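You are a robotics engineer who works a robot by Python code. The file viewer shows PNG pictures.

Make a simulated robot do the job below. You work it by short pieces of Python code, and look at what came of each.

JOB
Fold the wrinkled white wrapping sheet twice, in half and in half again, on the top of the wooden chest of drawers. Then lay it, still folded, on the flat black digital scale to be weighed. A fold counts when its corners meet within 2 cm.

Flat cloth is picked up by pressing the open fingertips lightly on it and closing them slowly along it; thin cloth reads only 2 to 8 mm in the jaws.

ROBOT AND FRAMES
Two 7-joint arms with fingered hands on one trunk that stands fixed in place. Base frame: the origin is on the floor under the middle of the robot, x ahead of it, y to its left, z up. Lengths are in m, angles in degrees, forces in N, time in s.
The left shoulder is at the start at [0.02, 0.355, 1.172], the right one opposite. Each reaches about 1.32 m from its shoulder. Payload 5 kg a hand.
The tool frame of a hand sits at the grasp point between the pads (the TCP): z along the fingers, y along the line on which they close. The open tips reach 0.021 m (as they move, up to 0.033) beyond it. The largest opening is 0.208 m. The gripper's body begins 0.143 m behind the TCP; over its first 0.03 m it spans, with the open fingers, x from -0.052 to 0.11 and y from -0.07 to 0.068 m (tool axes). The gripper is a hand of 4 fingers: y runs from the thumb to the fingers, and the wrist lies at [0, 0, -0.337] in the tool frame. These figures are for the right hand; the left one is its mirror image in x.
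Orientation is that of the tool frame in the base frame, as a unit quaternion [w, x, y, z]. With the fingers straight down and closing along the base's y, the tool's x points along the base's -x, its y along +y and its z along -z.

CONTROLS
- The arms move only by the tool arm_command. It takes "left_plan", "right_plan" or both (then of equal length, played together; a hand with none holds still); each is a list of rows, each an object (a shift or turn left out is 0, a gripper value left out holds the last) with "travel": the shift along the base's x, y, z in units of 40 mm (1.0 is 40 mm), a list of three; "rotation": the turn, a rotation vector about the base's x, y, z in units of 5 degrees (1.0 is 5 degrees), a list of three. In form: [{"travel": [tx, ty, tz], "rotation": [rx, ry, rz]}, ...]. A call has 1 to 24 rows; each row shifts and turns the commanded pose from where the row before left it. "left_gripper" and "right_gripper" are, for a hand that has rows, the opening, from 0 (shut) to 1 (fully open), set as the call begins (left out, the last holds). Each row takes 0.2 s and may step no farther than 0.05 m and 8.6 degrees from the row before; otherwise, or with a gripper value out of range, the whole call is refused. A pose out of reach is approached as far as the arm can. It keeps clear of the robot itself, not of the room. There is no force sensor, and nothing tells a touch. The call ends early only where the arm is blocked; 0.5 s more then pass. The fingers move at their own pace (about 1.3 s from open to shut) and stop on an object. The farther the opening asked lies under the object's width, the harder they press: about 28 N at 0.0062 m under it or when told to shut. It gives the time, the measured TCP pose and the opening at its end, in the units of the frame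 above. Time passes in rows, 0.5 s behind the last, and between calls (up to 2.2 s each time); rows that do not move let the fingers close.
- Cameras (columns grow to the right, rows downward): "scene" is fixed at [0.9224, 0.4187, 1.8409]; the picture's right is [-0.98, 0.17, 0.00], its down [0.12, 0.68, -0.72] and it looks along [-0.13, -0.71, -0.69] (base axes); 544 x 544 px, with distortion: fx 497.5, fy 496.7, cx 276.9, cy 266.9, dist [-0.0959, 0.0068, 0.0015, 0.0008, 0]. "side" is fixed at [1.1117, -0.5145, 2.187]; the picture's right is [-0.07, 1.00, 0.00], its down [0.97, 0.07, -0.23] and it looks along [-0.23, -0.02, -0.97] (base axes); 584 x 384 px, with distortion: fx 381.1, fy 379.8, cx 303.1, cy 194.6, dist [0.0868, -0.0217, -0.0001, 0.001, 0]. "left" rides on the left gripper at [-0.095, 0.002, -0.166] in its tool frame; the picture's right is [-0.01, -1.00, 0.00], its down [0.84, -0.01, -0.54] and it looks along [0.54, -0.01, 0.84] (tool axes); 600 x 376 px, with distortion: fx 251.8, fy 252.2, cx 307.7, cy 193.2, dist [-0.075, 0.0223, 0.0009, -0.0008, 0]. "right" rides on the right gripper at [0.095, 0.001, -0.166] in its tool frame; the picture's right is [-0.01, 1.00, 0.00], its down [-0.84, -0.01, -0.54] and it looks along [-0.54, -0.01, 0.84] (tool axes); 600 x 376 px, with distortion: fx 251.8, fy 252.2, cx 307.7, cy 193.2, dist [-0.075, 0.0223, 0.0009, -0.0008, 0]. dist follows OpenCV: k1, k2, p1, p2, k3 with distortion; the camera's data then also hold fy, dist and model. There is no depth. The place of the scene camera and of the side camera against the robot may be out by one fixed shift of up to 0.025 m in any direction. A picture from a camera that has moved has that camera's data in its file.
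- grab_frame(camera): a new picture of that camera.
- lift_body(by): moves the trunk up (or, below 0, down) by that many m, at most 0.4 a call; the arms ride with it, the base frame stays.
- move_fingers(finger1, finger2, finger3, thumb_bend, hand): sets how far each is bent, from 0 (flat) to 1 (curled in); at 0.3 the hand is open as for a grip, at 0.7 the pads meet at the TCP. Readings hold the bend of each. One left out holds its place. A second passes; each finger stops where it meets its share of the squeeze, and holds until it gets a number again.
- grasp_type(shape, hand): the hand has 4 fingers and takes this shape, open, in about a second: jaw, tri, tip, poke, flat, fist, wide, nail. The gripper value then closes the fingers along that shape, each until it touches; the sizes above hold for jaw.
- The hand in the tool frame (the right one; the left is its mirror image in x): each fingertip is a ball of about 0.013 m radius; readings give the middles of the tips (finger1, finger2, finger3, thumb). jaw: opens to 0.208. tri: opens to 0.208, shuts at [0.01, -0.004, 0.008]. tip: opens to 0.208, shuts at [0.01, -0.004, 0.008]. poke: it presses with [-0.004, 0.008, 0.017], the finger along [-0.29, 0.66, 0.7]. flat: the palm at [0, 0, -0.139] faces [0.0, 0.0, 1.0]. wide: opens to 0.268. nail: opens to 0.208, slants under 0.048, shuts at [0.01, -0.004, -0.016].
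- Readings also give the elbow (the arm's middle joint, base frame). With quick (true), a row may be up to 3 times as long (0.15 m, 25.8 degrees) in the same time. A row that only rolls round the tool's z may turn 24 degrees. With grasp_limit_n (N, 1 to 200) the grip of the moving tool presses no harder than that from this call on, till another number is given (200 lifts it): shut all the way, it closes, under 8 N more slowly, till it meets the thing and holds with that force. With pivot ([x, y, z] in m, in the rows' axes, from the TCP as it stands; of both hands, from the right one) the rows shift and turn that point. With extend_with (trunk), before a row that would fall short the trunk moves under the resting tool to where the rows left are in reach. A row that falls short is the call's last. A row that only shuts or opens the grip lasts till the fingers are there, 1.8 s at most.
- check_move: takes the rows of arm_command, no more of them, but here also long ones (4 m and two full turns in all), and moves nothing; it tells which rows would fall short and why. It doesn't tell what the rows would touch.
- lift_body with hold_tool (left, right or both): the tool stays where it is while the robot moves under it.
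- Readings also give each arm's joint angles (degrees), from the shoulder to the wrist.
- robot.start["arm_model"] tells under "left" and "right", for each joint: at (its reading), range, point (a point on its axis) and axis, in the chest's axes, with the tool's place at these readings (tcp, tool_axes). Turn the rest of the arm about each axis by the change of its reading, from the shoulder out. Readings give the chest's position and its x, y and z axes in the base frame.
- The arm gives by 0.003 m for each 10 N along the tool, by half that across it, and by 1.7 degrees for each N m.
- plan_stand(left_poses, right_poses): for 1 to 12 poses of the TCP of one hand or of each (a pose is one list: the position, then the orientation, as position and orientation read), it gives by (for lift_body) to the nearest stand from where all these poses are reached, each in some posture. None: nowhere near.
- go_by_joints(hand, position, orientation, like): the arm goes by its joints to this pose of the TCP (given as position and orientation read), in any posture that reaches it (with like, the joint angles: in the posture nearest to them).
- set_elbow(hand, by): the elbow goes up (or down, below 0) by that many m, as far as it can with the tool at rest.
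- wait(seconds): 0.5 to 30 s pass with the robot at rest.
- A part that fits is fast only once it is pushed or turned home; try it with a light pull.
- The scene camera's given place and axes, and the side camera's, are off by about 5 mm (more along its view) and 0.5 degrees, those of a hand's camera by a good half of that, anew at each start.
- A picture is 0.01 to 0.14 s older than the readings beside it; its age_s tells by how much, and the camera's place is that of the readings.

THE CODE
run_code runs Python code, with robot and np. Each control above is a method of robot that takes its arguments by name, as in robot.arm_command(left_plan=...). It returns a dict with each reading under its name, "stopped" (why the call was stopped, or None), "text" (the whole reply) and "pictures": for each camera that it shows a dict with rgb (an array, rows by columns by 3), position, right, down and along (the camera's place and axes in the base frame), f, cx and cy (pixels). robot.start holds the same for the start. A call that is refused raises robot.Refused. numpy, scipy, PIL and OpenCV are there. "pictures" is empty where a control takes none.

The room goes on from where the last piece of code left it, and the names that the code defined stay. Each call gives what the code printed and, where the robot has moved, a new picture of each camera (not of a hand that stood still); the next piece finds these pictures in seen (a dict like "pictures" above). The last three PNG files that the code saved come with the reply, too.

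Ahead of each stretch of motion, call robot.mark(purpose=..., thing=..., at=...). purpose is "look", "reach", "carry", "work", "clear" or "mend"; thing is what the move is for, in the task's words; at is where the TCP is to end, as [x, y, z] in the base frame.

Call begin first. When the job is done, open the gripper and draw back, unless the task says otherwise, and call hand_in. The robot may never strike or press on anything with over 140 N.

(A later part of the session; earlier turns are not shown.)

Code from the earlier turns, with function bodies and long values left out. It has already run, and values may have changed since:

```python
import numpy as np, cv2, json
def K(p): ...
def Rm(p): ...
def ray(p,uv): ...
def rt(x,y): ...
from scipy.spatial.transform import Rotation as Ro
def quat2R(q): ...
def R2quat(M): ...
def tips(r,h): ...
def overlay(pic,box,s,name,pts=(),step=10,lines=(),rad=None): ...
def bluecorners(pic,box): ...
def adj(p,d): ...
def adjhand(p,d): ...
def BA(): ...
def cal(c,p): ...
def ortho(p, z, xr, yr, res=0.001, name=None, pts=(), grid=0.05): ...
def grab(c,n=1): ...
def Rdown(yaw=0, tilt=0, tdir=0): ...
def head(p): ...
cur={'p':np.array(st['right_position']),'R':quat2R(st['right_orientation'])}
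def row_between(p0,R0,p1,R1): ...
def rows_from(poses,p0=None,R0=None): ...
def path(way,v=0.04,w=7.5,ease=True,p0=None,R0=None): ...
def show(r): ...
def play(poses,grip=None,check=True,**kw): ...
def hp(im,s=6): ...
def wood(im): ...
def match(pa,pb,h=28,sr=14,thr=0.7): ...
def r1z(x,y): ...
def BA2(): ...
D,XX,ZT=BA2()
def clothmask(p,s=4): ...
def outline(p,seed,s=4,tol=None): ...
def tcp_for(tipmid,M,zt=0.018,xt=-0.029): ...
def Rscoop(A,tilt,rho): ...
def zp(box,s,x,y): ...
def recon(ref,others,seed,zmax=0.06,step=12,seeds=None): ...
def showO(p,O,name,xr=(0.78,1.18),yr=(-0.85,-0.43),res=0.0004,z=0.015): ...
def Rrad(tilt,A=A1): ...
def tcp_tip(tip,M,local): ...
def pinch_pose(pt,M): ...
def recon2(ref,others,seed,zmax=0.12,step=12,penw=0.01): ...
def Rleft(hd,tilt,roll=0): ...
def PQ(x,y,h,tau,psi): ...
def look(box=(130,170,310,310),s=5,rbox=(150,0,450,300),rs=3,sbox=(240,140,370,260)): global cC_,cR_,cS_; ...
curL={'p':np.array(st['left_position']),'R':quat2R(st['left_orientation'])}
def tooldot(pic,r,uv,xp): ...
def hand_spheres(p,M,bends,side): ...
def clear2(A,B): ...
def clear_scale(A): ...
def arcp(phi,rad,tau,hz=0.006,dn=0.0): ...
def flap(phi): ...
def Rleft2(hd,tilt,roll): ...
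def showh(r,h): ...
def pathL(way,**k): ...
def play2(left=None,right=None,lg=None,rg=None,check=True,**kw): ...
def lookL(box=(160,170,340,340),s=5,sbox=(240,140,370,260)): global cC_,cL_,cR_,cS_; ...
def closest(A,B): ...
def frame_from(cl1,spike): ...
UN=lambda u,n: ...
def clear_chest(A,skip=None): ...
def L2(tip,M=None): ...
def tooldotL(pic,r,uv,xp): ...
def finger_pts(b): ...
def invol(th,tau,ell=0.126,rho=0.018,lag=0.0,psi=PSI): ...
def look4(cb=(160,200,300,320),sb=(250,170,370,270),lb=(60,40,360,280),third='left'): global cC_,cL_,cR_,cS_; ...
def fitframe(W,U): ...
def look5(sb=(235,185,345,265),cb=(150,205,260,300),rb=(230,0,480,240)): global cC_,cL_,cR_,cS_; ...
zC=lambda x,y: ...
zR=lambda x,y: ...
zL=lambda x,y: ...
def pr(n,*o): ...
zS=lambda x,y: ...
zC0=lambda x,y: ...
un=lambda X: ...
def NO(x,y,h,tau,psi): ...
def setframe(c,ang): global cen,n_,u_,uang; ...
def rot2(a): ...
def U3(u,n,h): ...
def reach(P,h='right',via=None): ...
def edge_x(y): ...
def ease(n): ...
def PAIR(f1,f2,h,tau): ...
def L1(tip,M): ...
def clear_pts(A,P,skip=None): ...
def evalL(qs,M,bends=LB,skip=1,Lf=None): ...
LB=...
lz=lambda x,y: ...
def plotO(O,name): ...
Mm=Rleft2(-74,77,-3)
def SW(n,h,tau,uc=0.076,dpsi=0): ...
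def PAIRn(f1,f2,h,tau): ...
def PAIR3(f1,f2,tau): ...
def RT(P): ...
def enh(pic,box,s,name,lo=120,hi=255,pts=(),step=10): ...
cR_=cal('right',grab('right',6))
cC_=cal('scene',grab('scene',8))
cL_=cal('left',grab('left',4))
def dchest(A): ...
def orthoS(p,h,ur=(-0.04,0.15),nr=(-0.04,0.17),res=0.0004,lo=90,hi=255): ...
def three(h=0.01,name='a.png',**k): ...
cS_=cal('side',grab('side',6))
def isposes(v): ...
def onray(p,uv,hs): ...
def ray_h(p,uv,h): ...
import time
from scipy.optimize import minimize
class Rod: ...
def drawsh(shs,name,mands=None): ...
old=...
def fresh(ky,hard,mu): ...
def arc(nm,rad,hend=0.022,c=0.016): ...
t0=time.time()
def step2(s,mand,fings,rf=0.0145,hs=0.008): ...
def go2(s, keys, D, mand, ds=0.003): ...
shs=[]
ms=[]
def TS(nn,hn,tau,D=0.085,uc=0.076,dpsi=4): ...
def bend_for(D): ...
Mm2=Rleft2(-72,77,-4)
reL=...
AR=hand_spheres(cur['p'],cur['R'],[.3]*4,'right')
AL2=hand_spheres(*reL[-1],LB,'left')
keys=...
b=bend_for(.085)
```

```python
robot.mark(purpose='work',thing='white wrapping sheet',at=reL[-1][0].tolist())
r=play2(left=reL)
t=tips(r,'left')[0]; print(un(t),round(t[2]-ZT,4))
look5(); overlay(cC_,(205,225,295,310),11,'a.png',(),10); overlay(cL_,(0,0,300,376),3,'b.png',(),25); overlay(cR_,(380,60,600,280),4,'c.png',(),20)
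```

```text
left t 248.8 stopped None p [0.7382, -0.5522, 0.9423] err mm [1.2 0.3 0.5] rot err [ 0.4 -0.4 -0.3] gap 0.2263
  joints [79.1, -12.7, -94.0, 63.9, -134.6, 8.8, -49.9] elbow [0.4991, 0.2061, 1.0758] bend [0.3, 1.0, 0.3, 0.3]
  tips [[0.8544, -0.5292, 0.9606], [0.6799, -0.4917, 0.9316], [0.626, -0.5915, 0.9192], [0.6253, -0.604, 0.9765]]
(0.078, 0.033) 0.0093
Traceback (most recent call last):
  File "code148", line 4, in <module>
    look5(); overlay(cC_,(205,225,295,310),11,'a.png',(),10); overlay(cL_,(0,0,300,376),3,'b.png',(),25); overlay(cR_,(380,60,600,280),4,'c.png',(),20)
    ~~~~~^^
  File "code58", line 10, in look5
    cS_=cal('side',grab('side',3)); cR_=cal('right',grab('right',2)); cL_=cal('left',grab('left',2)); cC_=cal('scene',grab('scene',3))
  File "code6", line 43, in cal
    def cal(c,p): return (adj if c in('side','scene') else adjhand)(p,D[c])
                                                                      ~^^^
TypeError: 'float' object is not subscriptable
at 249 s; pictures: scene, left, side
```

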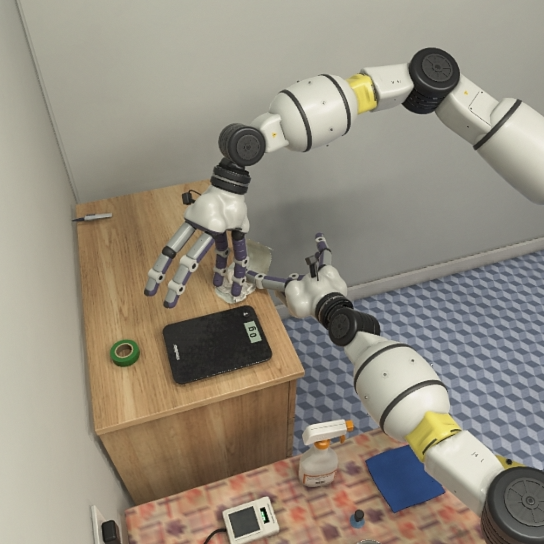

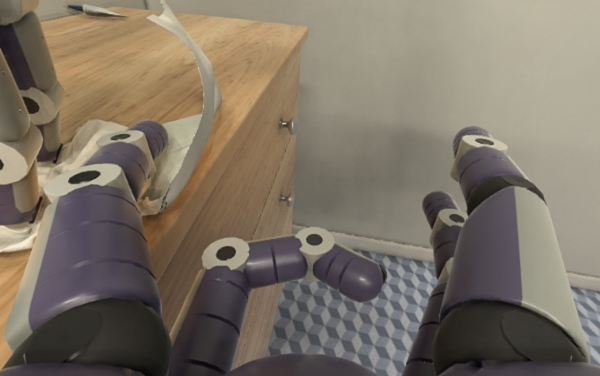

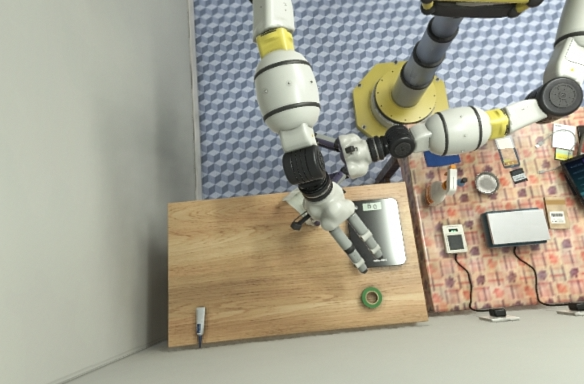

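```python
Dn={}
for c,q in (('side',cS_),('scene',cC_),('right',cR_)):
    p=grab(c,1); rv=Ro.from_matrix(Rm(q)@np.linalg.inv(Rm(p))).as_rotvec(); dp=np.array(q['position'])-np.array(p['position'])
    Dn[c]=np.r_[dp if c!='right' else Rm(p)@dp,rv]
p=grab('left',1); Rn=quat2R(r['left_orientation']); pn=np.array(r['left_position'])
q0=np.array([0.49,0.457,0.635,-0.385]); Ro_=quat2R(q0/np.linalg.norm(q0)); po=np.array([0.7337,-0.5671,0.9402])
Mo=Rm(p)@Rn@Ro_.T; pos_o=po+Ro_@Rn.T@(np.array(p['position'])-pn)
Dn['left']=np.r_[Mo@(np.array(cL_['position'])-pos_o),Ro.from_matrix(Rm(cL_)@np.linalg.inv(Mo)).as_rotvec()]
for c in Dn: print(c,Dn[c][:3].round(4),np.degrees(Dn[c][3:]).round(2))
try:
    Db,_=BA()
except Exception as e: print('BA',e)
D=Dn; CALD=dict(Dn)
def cal(c,p): return (adj if c in('side','scene') else adjhand)(p,CALD[c])
```

```text
side [-0.0002 -0.0061  0.014 ] [ 0.23 -0.04 -0.19]
scene [-0.0039 -0.0149  0.0108] [-0.48  0.04  0.3 ]
right [ 0.0032 -0.0018  0.0032] [ 0.08  0.09 -0.26]
left [ 0.0024  0.0036 -0.0028] [ 0.27 -0.31 -0.18]
side [-0.002 -0.004  0.018] [ 0.35  0.06 -0.22]
scene [-0.0053 -0.0142  0.0102] [-0.51  0.11  0.26]
right [ 0.002  -0.0018  0.0035] [ 0.07 -0.16 -0.34]
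left [ 0.0016  0.0011 -0.0011] [ 0.24 -0.28 -0.07]
near-right(-y) [ 0.8807 -0.9899  0.9502] [0.0012 0.0021 0.0019]
far-right [ 1.3231 -0.918   0.9505] [0.0018 0.0024 0.0019]
near-left [ 0.7513 -0.2016  0.9501] [0.001  0.001  0.0015]
far-left [ 1.1911 -0.1282  0.9501] [0.0016 0.0014 0.0018]
tape [ 1.1382 -0.3075  0.9691] [0.0014 0.0014 0.0021]
button [ 0.8572 -0.3678  0.9726] [0.0012 0.0012 0.0017]
disp [ 0.849  -0.3134  0.9696] [0.0011 0.0012 0.0017]
logo [ 1.022  -0.2838  0.9699] [0.0013 0.0013 0.002 ]
gluetip [ 1.318  -0.8203  0.9625] [0.0018 0.0025 0.0033]
spike [ 0.9762 -0.7332  0.9587] [0.0009 0.0013 0.0028]
cl1 [ 1.1082 -0.7435  0.9919] [0.0013 0.0013 0.0022]
cl2 [ 0.8559 -0.6231  0.9674] [0.0008 0.0008 0.0022]
cl3 [ 0.8294 -0.5783  0.9578] [0.001  0.0009 0.0022]
b1 [0.4772 0.0378 0.7559] [0.0012 0.0014 0.0027]
b2 [ 0.5033 -0.0859  0.7579] [0.0011 0.0012 0.0025]
b3 [ 0.6265 -0.0649  0.7529] [0.0012 0.0014 0.0026]
b4 [0.6004 0.0591 0.7536] [0.0012 0.0012 0.0025]
red [0.4676 0.2219 0.753 ] [0.0033 0.0029 0.0083]
rms 0.5366279112571131 2.379040890206653
at 249 s; pictures: none, as the robot has not moved
```

```python
look5(); overlay(cC_,(205,225,295,310),11,'a.png',(),10)
prof=[U3(0.04,n,h) for n,h in [(-0.02,0.0),(-0.02,0.03),(-0.02,0.06),(0.0,0.09),(0.02,0.09)]]
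overlay(cL_,(0,0,300,260),4,'b.png',prof,25); overlay(cS_,(270,175,340,235),14,'c.png',(),10)
```

```text
at 249 s; pictures: a.png, b.png, c.png
```

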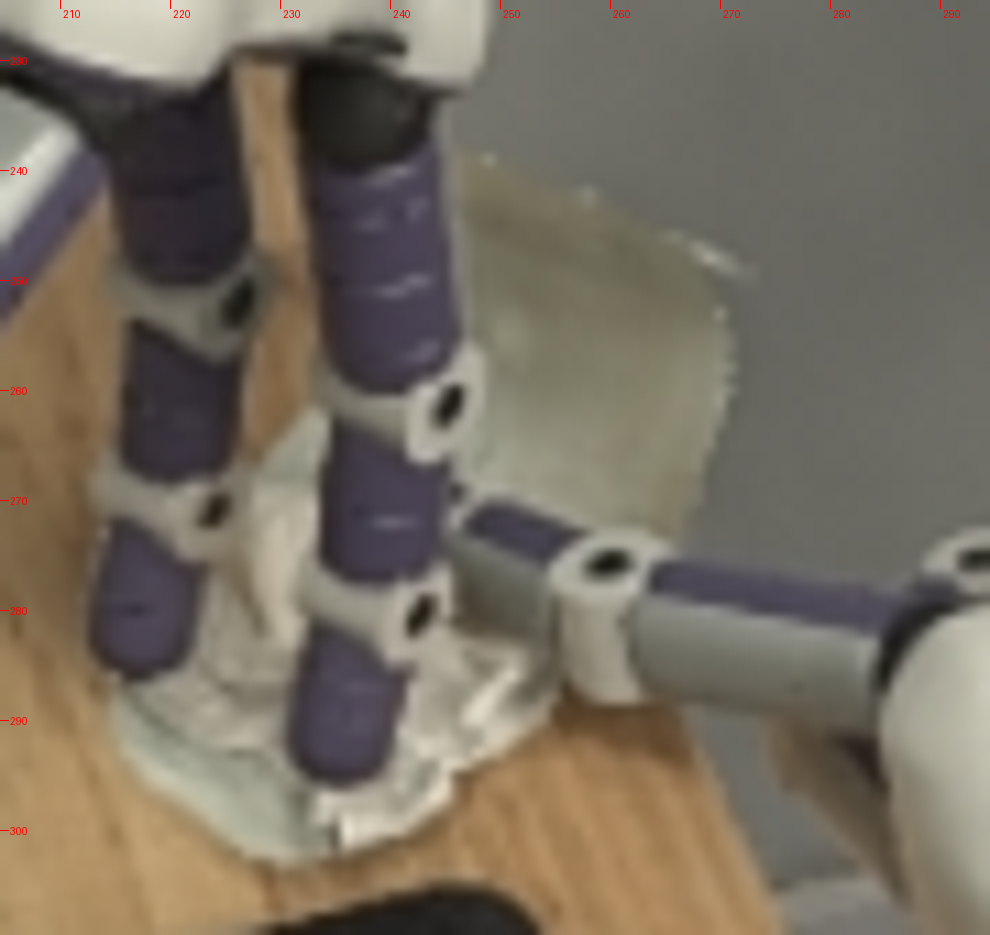

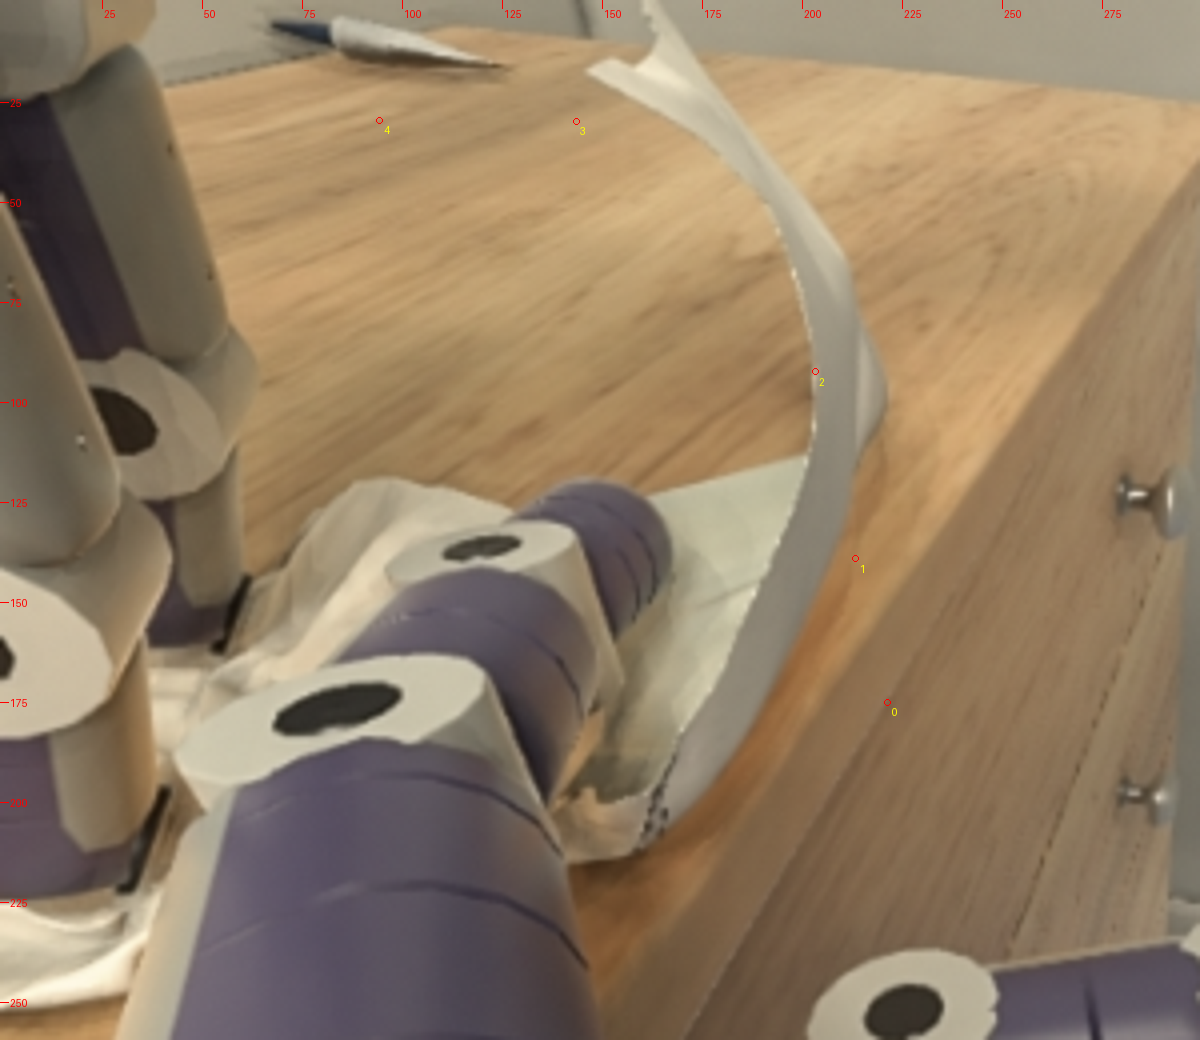

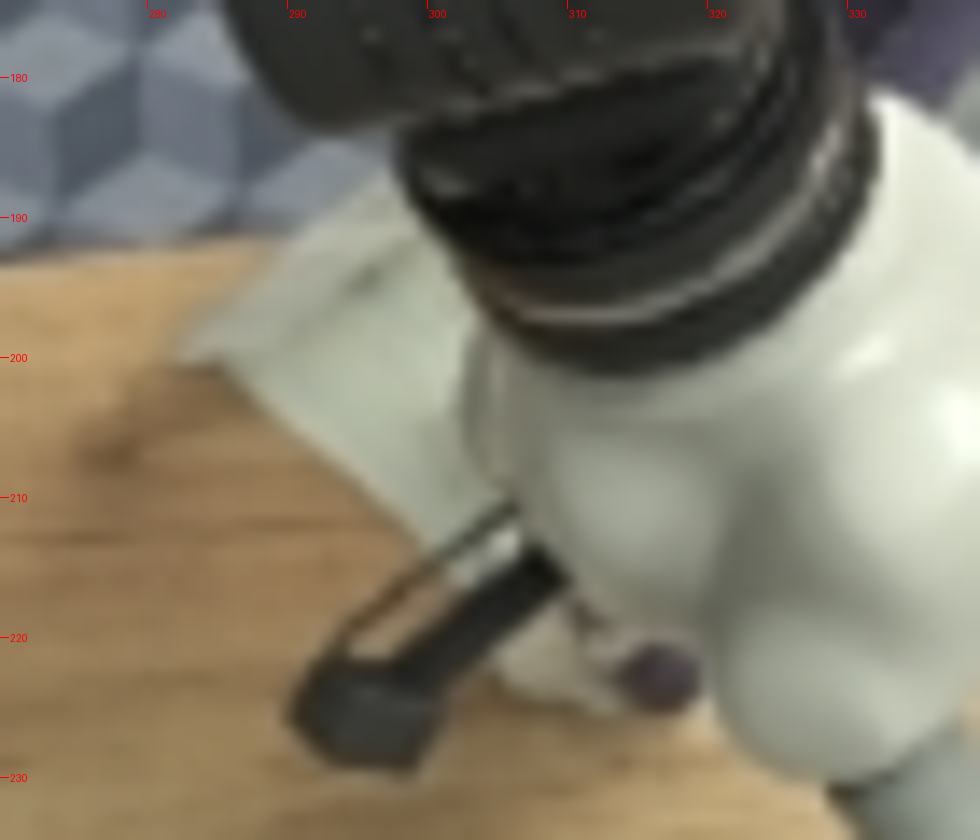

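```python
profl=np.array([(0.01,0.0),(-0.01,0.01),(-0.022,0.035),(-0.025,0.06),(-0.017,0.085),(-0.002,0.11)])
pi_=np.array([np.interp(np.linspace(0,5,30),np.arange(6),profl[:,c]) for c in (0,1)]).T
FL=np.array([U3(u,n,h) for u in np.linspace(0.03,0.14,12) for n,h in pi_]+[U3(u,-0.002,0.098) for u in np.linspace(-0.015,0.03,6)])
Ldeep=L1(U3(0.076,0.033,0.007),Mm2)
lift=[(cur['p']+[0,0,0.008],cur['R']),(cur['p']+[0,0,0.035],cur['R'])]
k2=[TS(0.075,0.135,35,uc=0.06,dpsi=11),TS(0.01,0.142,36,uc=0.07,dpsi=7),TS(-0.055,0.13,38),TS(-0.09,0.085,40),TS(-0.088,0.042,40),TS(-0.066,0.031,40),TS(-0.045,0.028,40),TS(-0.022,0.024,36),TS(-0.011,0.021,28)]
p1=path(k2[:5],v=0.04,w=7,p0=lift[-1][0],R0=lift[-1][1])
p2=path(k2[5:],v=0.014,w=4,p0=p1[-1][0],R0=p1[-1][1],ease=False)
AL2=hand_spheres(*Ldeep,LB,'left'); bb=bend_for(.085)
for i,P in enumerate(p1+p2):
    b=0.3+(bb-0.3)*min(1,(0.25+0.2*(i+1))/1.3)
    A=hand_spheres(*P,[b]*4,'right'); near=P[0]+P[1]@np.array([0,.0425,.008]); far=P[0]+P[1]@np.array([0,-.0425,.008])
    print(i,'near',un(near),round(near[2]-ZT,3),'far',un(far),round(far[2]-ZT,3),'flap',round(clear_pts(A,FL),3),'clrL',round(clear2(A,AL2),3),'chest',round(dchest(A).min(),3))
print(len(p1+p2),robot.check_move(right_plan=rows_from((lift+p1+p2)[:24],cur['p'],cur['R']))['text'][:100])
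```

```text
0 near (0.037, 0.143) 0.102 far (0.021, 0.212) 0.15 flap 0.046 clrL 0.053 chest 0.061
1 near (0.048, 0.113) 0.122 far (0.034, 0.181) 0.17 flap 0.032 clrL 0.063 chest 0.087
2 near (0.058, 0.081) 0.134 far (0.045, 0.149) 0.182 flap 0.018 clrL 0.073 chest 0.106
3 near (0.065, 0.046) 0.14 far (0.054, 0.114) 0.189 flap 0.011 clrL 0.084 chest 0.118
4 near (0.07, 0.009) 0.142 far (0.062, 0.077) 0.192 flap 0.018 clrL 0.097 chest 0.126
5 near (0.074, -0.029) 0.137 far (0.068, 0.039) 0.189 flap 0.024 clrL 0.108 chest 0.124
6 near (0.076, -0.061) 0.127 far (0.072, 0.006) 0.18 flap 0.045 clrL 0.109 chest 0.117
7 near (0.076, -0.087) 0.097 far (0.072, -0.022) 0.151 flap 0.032 clrL 0.073 chest 0.097
8 near (0.076, -0.09) 0.062 far (0.071, -0.025) 0.116 flap 0.008 clrL 0.046 chest 0.07
9 near (0.076, -0.088) 0.042 far (0.071, -0.023) 0.097 flap -0.003 clrL 0.032 chest 0.055
10 near (0.076, -0.077) 0.035 far (0.071, -0.012) 0.09 flap -0.011 clrL 0.033 chest 0.043
11 near (0.076, -0.066) 0.031 far (0.071, -0.001) 0.086 flap -0.008 clrL 0.039 chest 0.032
12 near (0.076, -0.053) 0.029 far (0.071, 0.012) 0.084 flap 0.004 clrL 0.044 chest 0.023
13 near (0.076, -0.041) 0.028 far (0.071, 0.024) 0.081 flap 0.007 clrL 0.038 chest 0.016
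14 near (0.076, -0.029) 0.026 far (0.071, 0.038) 0.077 flap -0.003 clrL 0.033 chest 0.013
15 near (0.076, -0.02) 0.024 far (0.071, 0.049) 0.073 flap -0.008 clrL 0.029 chest 0.011
16 near (0.076, -0.015) 0.022 far (0.071, 0.058) 0.067 flap -0.01 clrL 0.026 chest 0.009
17 near (0.076, -0.011) 0.021 far (0.071, 0.064) 0.061 flap -0.009 clrL 0.023 chest 0.008
18 every row is in reach
right fingertips at the last pose, as now bent (base frame): [[0.776, -0.61, 0
at 249 s; pictures: scene, side
```

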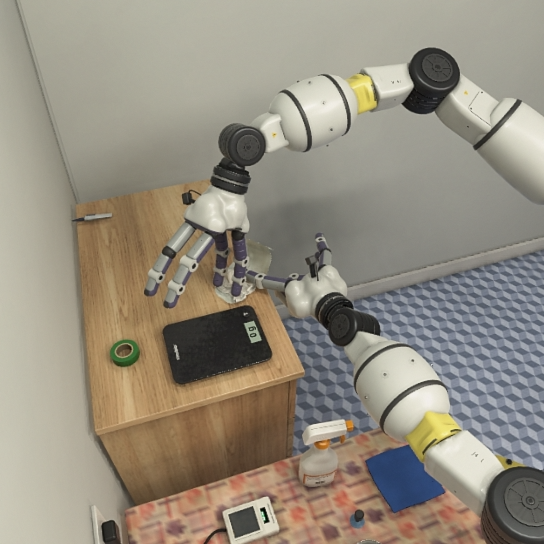

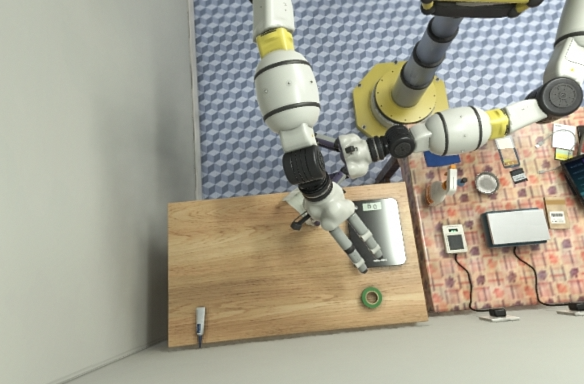

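```python
k2=[TS(0.075,0.14,35,uc=0.06,dpsi=11),TS(0.01,0.146,36,uc=0.07,dpsi=7),TS(-0.055,0.132,38),TS(-0.092,0.085,40),TS(-0.09,0.042,40),TS(-0.066,0.031,41),TS(-0.043,0.028,43),TS(-0.022,0.025,43),TS(-0.012,0.023,38)]
p1=path(k2[:5],v=0.04,w=7,p0=lift[-1][0],R0=lift[-1][1])
p2=path(k2[5:],v=0.014,w=4,p0=p1[-1][0],R0=p1[-1][1],ease=False)
print([round(dchest(hand_spheres(*P,[bb]*4,'right')).min(),3) for P in p2])
robot.mark(purpose='work',thing='white wrapping sheet',at=p2[-1][0].tolist())
r=play2(left=[Ldeep]*3,right=[(cur['p'],cur['R'])]+lift)
if r and not r['stopped']: r=play2(right=p1+p2,rg=0.284)
print([(un(t),round(t[2]-ZT,4)) for t in tips(r,'right')],[(un(t),round(t[2]-ZT,4)) for t in tips(r,'left')][:1])
look5(); overlay(cC_,(195,225,295,315),10,'a.png',(),10); overlay(cL_,(0,0,300,260),4,'b.png',(),25); overlay(cR_,(150,0,480,280),3,'c.png',(),20)
```

```text
[np.float64(0.044), np.float64(0.033), np.float64(0.024), np.float64(0.016), np.float64(0.013), np.float64(0.011), np.float64(0.01)]
left t 250.1 stopped None p [0.7371, -0.5534, 0.941] err mm [ 0.1 -0.9  1.2] rot err [ 0.4 -1.  -0.2] gap 0.2266
  joints [78.7, -12.7, -93.7, 63.9, -135.4, 9.0, -50.4] elbow [0.4975, 0.2095, 1.0714] bend [0.3, 1.0, 0.3, 0.3]
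  tips [[0.8538, -0.5292, 0.9616], [0.6789, -0.4929, 0.9297], [0.6252, -0.5928, 0.9166], [0.6239, -0.6054, 0.9739]]
right t 250.1 stopped None p [0.9614, -0.4061, 1.0719] err mm [-0.5 -0.4 -0.5] rot err [0.2 0.2 0.1] gap 0.2076
  joints [-53.6, 142.2, 43.6, 68.7, -35.8, 53.2, -34.4] elbow [0.3752, -0.6454, 1.397] bend [0.3, 0.3, 0.3, 0.3]
  tips [[0.9129, -0.49, 0.9991], [0.874, -0.447, 1.0012], [1.0166, -0.316, 1.1304], [1.0571, -0.3589, 1.1301]]
right t 254.2 stopped None p [0.839, -0.5359, 1.0059] err mm [ 0.5 -1.8 -0.8] rot err [0.  0.3 0. ] gap 0.0594
  joints [-38.2, 122.5, 28.9, 95.0, -52.2, 38.8, -20.9] elbow [0.2214, -0.7737, 1.3807] bend [0.58, 0.58, 0.59, 0.58]
  tips [[0.8301, -0.5764, 0.9739], [0.7977, -0.5276, 0.9736], [0.8558, -0.4904, 1.0248], [0.8874, -0.5401, 1.0256]]
[((0.107, -0.012), np.float64(0.0226)), ((0.048, -0.016), np.float64(0.0223)), ((0.045, 0.053), np.float64(0.0736)), ((0.103, 0.056), np.float64(0.0744))] [((0.078, 0.036), np.float64(0.0101))]
at 255 s; pictures: scene, right, side, a.png, b.png, c.png
```

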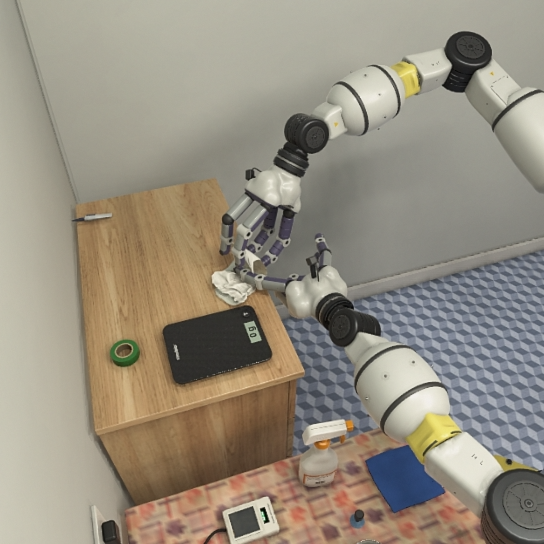

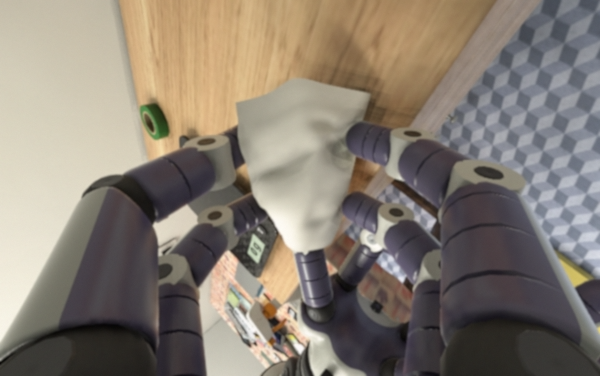

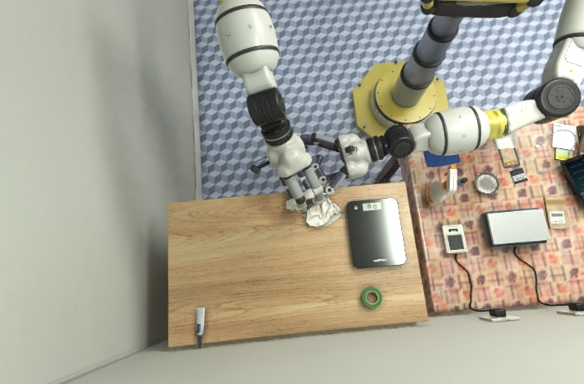

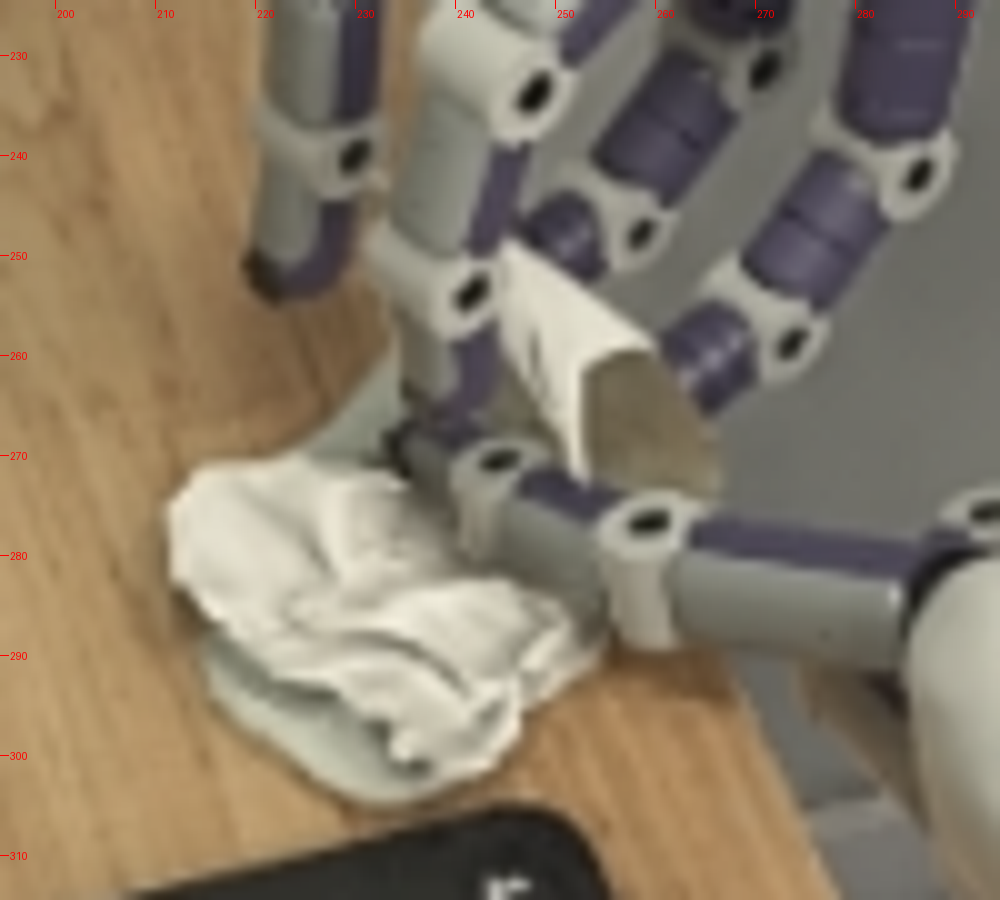

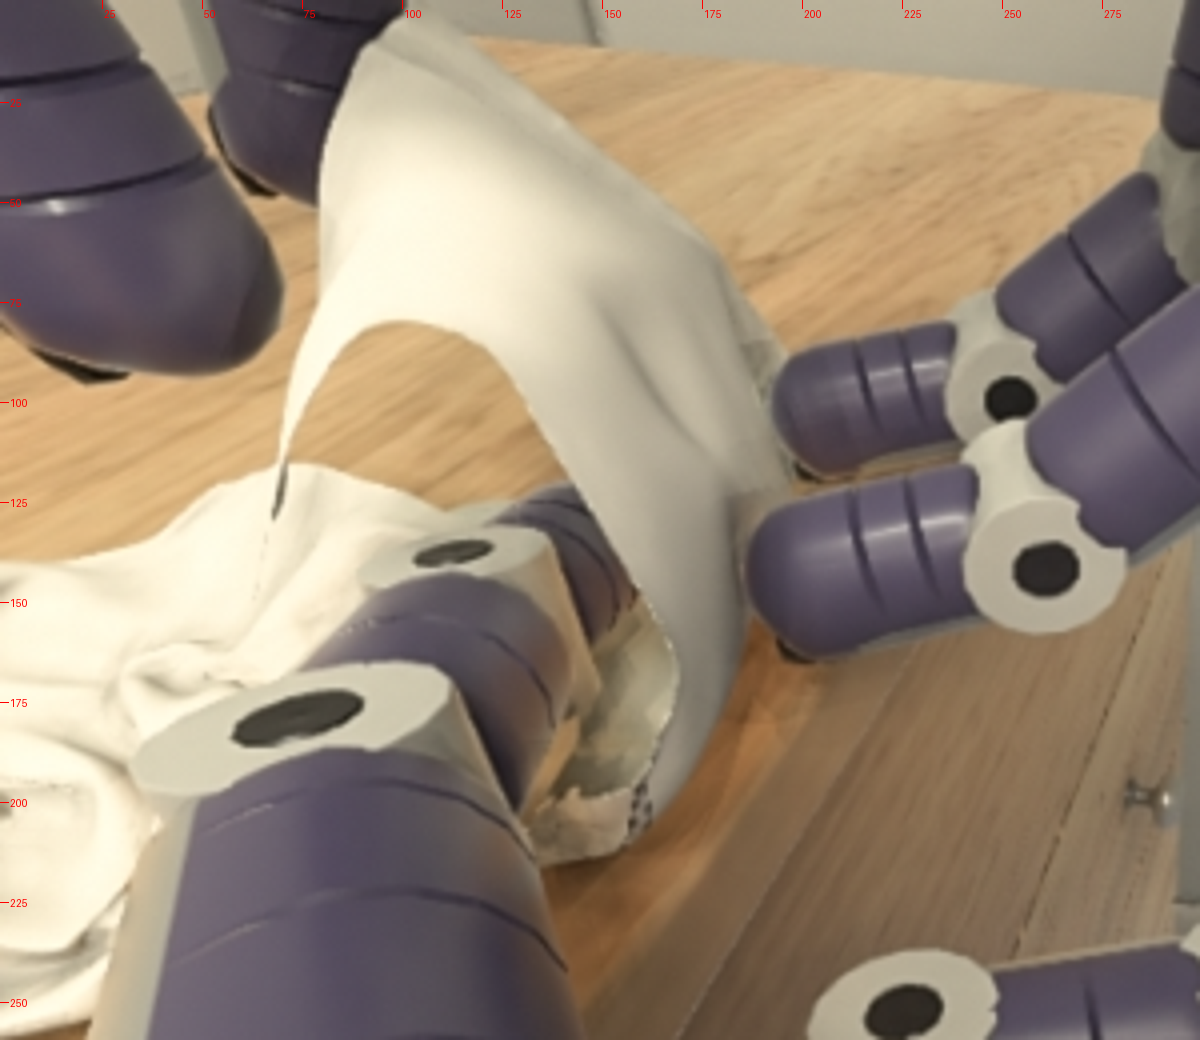

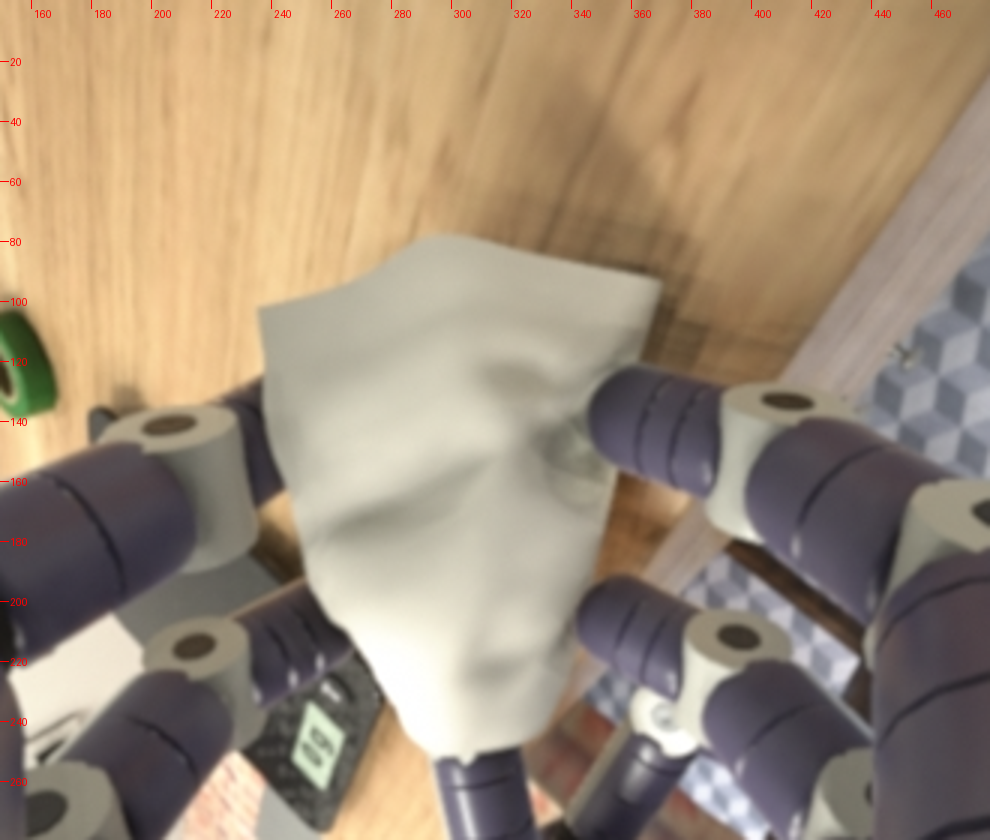

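```python
def hn(X): return (*un(X),round(float(X[2]-ZT),3))
K3=pr('K3',(cR_,(236,102)),(cL_,(101,3))); print(hn(K3))
for nm,c,uv in [('R K3',cR_,(236,102)),('R bump',cR_,(298,78)),('R kink',cR_,(370,94)),('R endmid',cR_,(252,195))]:
    d=ray(c,uv); o=np.array(c['position']); print(nm,[hn(o+t*d) for t in (0.11,0.13,0.15,0.17,0.19,0.21)])
for nm,c,uv in [('L top',cL_,(101,3)),('L neck',cL_,(100,80)),('L sh',cL_,(122,86)),('L spike',cL_,(63,148)),('L bump',cL_,(175,60)),('L low',cL_,(169,168))]:
    d=ray(c,uv); o=np.array(c['position']); print(nm,[hn(o+t*d) for t in (0.11,0.14,0.17,0.2,0.23,0.26)])
for nm,uv in [('C neck',(254,261)),('C sh',(259,259.5)),('C spike',(253,273))]:
    print(nm,[hn(ray_h(cC_,uv,h)) for h in (0.03,0.045,0.06,0.075,0.09)])
overlay(cS_,(275,175,350,235),13,'a.png',(),10); three(0.008,'b.png')
```

```text
K3 [ 0.897 -0.567  1.034] h 83 [[-2.2, 0.4], [2.2, 2.0]]
(0.131, 0.051, 0.083)
R K3 [(0.147, 0.003, 0.117), (0.142, 0.019, 0.105), (0.137, 0.034, 0.093), (0.132, 0.05, 0.082), (0.126, 0.065, 0.07), (0.121, 0.081, 0.059)]
R bump [(0.156, -0.012, 0.097), (0.152, 0.0, 0.082), (0.149, 0.013, 0.067), (0.145, 0.025, 0.052), (0.141, 0.038, 0.036), (0.138, 0.05, 0.021)]
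R kink [(0.151, -0.038, 0.082), (0.147, -0.03, 0.064), (0.143, -0.022, 0.047), (0.138, -0.014, 0.029), (0.134, -0.006, 0.011), (0.13, 0.002, -0.007)]
R endmid [(0.112, -0.011, 0.125), (0.101, 0.002, 0.115), (0.089, 0.015, 0.105), (0.078, 0.028, 0.095), (0.066, 0.041, 0.084), (0.055, 0.054, 0.074)]
L top [(0.0, -0.004, 0.104), (0.028, 0.007, 0.1), (0.055, 0.019, 0.096), (0.082, 0.031, 0.092), (0.109, 0.042, 0.087), (0.137, 0.054, 0.083)]
L neck [(-0.008, 0.002, 0.085), (0.017, 0.015, 0.075), (0.042, 0.029, 0.066), (0.067, 0.042, 0.056), (0.092, 0.056, 0.046), (0.117, 0.069, 0.037)]
L sh [(-0.006, -0.003, 0.082), (0.019, 0.009, 0.071), (0.045, 0.021, 0.061), (0.07, 0.033, 0.051), (0.095, 0.045, 0.041), (0.121, 0.057, 0.03)]
L spike [(-0.024, 0.014, 0.07), (-0.003, 0.031, 0.056), (0.018, 0.048, 0.043), (0.039, 0.065, 0.029), (0.06, 0.082, 0.015), (0.08, 0.098, 0.002)]
L bump [(0.002, -0.021, 0.087), (0.03, -0.013, 0.078), (0.057, -0.006, 0.069), (0.085, 0.001, 0.061), (0.113, 0.009, 0.052), (0.14, 0.016, 0.043)]
L low [(-0.018, -0.013, 0.054), (0.004, -0.003, 0.036), (0.026, 0.006, 0.019), (0.048, 0.016, 0.001), (0.07, 0.025, -0.017), (0.093, 0.035, -0.035)]
C neck [(0.061, -0.005, 0.03), (0.048, 0.005, 0.045), (0.035, 0.014, 0.06), (0.022, 0.024, 0.075), (0.009, 0.034, 0.09)]
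C sh [(0.058, -0.018, 0.03), (0.045, -0.008, 0.045), (0.031, 0.001, 0.06), (0.018, 0.011, 0.075), (0.005, 0.021, 0.09)]
C spike [(0.028, 0.024, 0.03), (0.015, 0.033, 0.045), (0.002, 0.042, 0.06), (-0.01, 0.051, 0.075), (-0.023, 0.06, 0.09)]
at 255 s; pictures: a.png, b.png
```

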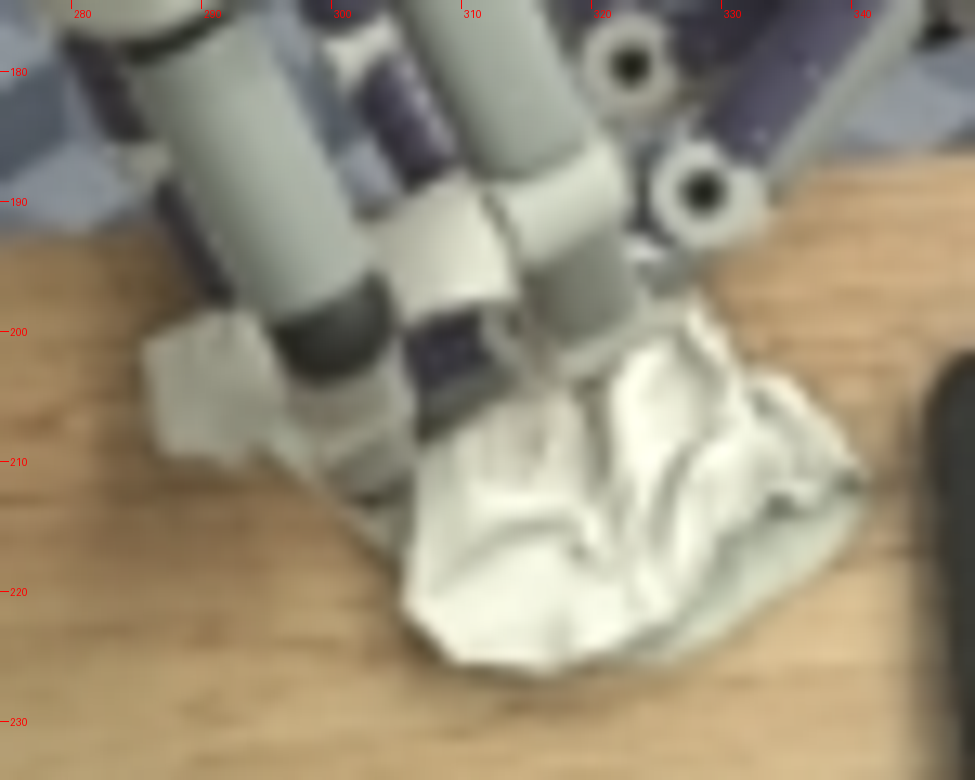

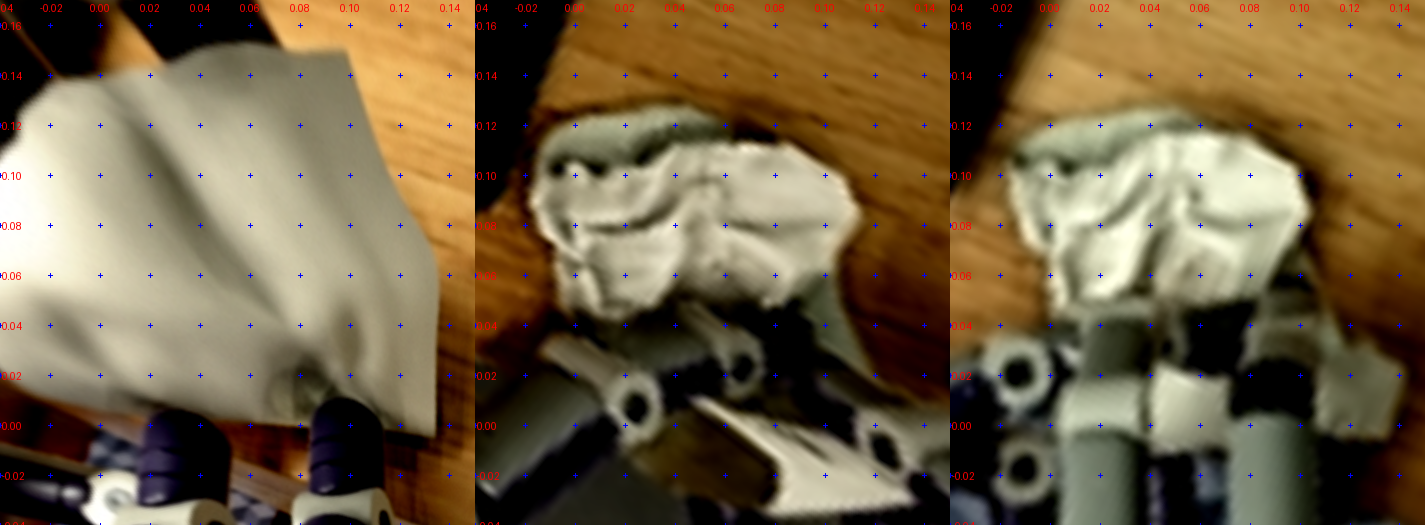

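```python
k3=[TS(-0.013,0.036,39,uc=0.08,dpsi=5),TS(-0.008,0.045,39,uc=0.085,dpsi=7),TS(0.003,0.047,37,uc=0.088,dpsi=9),TS(0.011,0.046,34,uc=0.088,dpsi=10)]
p3=path(k3,v=0.009,w=3,ease=False)
AL2=hand_spheres(curL['p'],curL['R'],LB,'left')
print([round(clear2(hand_spheres(*P,[bb]*4,'right'),AL2),3) for P in p3])
robot.mark(purpose='work',thing='white wrapping sheet',at=p3[-1][0].tolist())
r=play2(right=p3)
def rep(r): print('R',[hn(t) for t in tips(r,'right')],'L',hn(tips(r,'left')[0]))
def look6():
    look5(); overlay(cC_,(195,225,295,315),10,'a.png',(),10); overlay(cL_,(0,0,300,260),4,'b.png',(),25); overlay(cR_,(150,0,480,280),3,'c.png',(),20)
rep(r); look6()
```

```text
[np.float64(0.027), np.float64(0.03), np.float64(0.031), np.float64(0.028), np.float64(0.024), np.float64(0.019)]
right t 256.7 stopped None p [0.8638, -0.5297, 1.0266] err mm [-0.5 -0.3 -1. ] rot err [0.3 0.2 0.1] gap 0.0588
  joints [-43.7, 126.7, 35.0, 85.5, -45.3, 48.1, -31.3] elbow [0.2667, -0.7492, 1.3859] bend [0.59, 0.59, 0.59, 0.58]
  tips [[0.8592, -0.5706, 0.9963], [0.8216, -0.5262, 0.9966], [0.8766, -0.482, 1.043], [0.9134, -0.528, 1.0437]]
R [(0.116, 0.017, 0.045), (0.059, 0.006, 0.045), (0.047, 0.075, 0.092), (0.106, 0.085, 0.092)] L (0.079, 0.032, 0.01)
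at 258 s; pictures: scene, right, left, side, a.png, b.png, c.png
```

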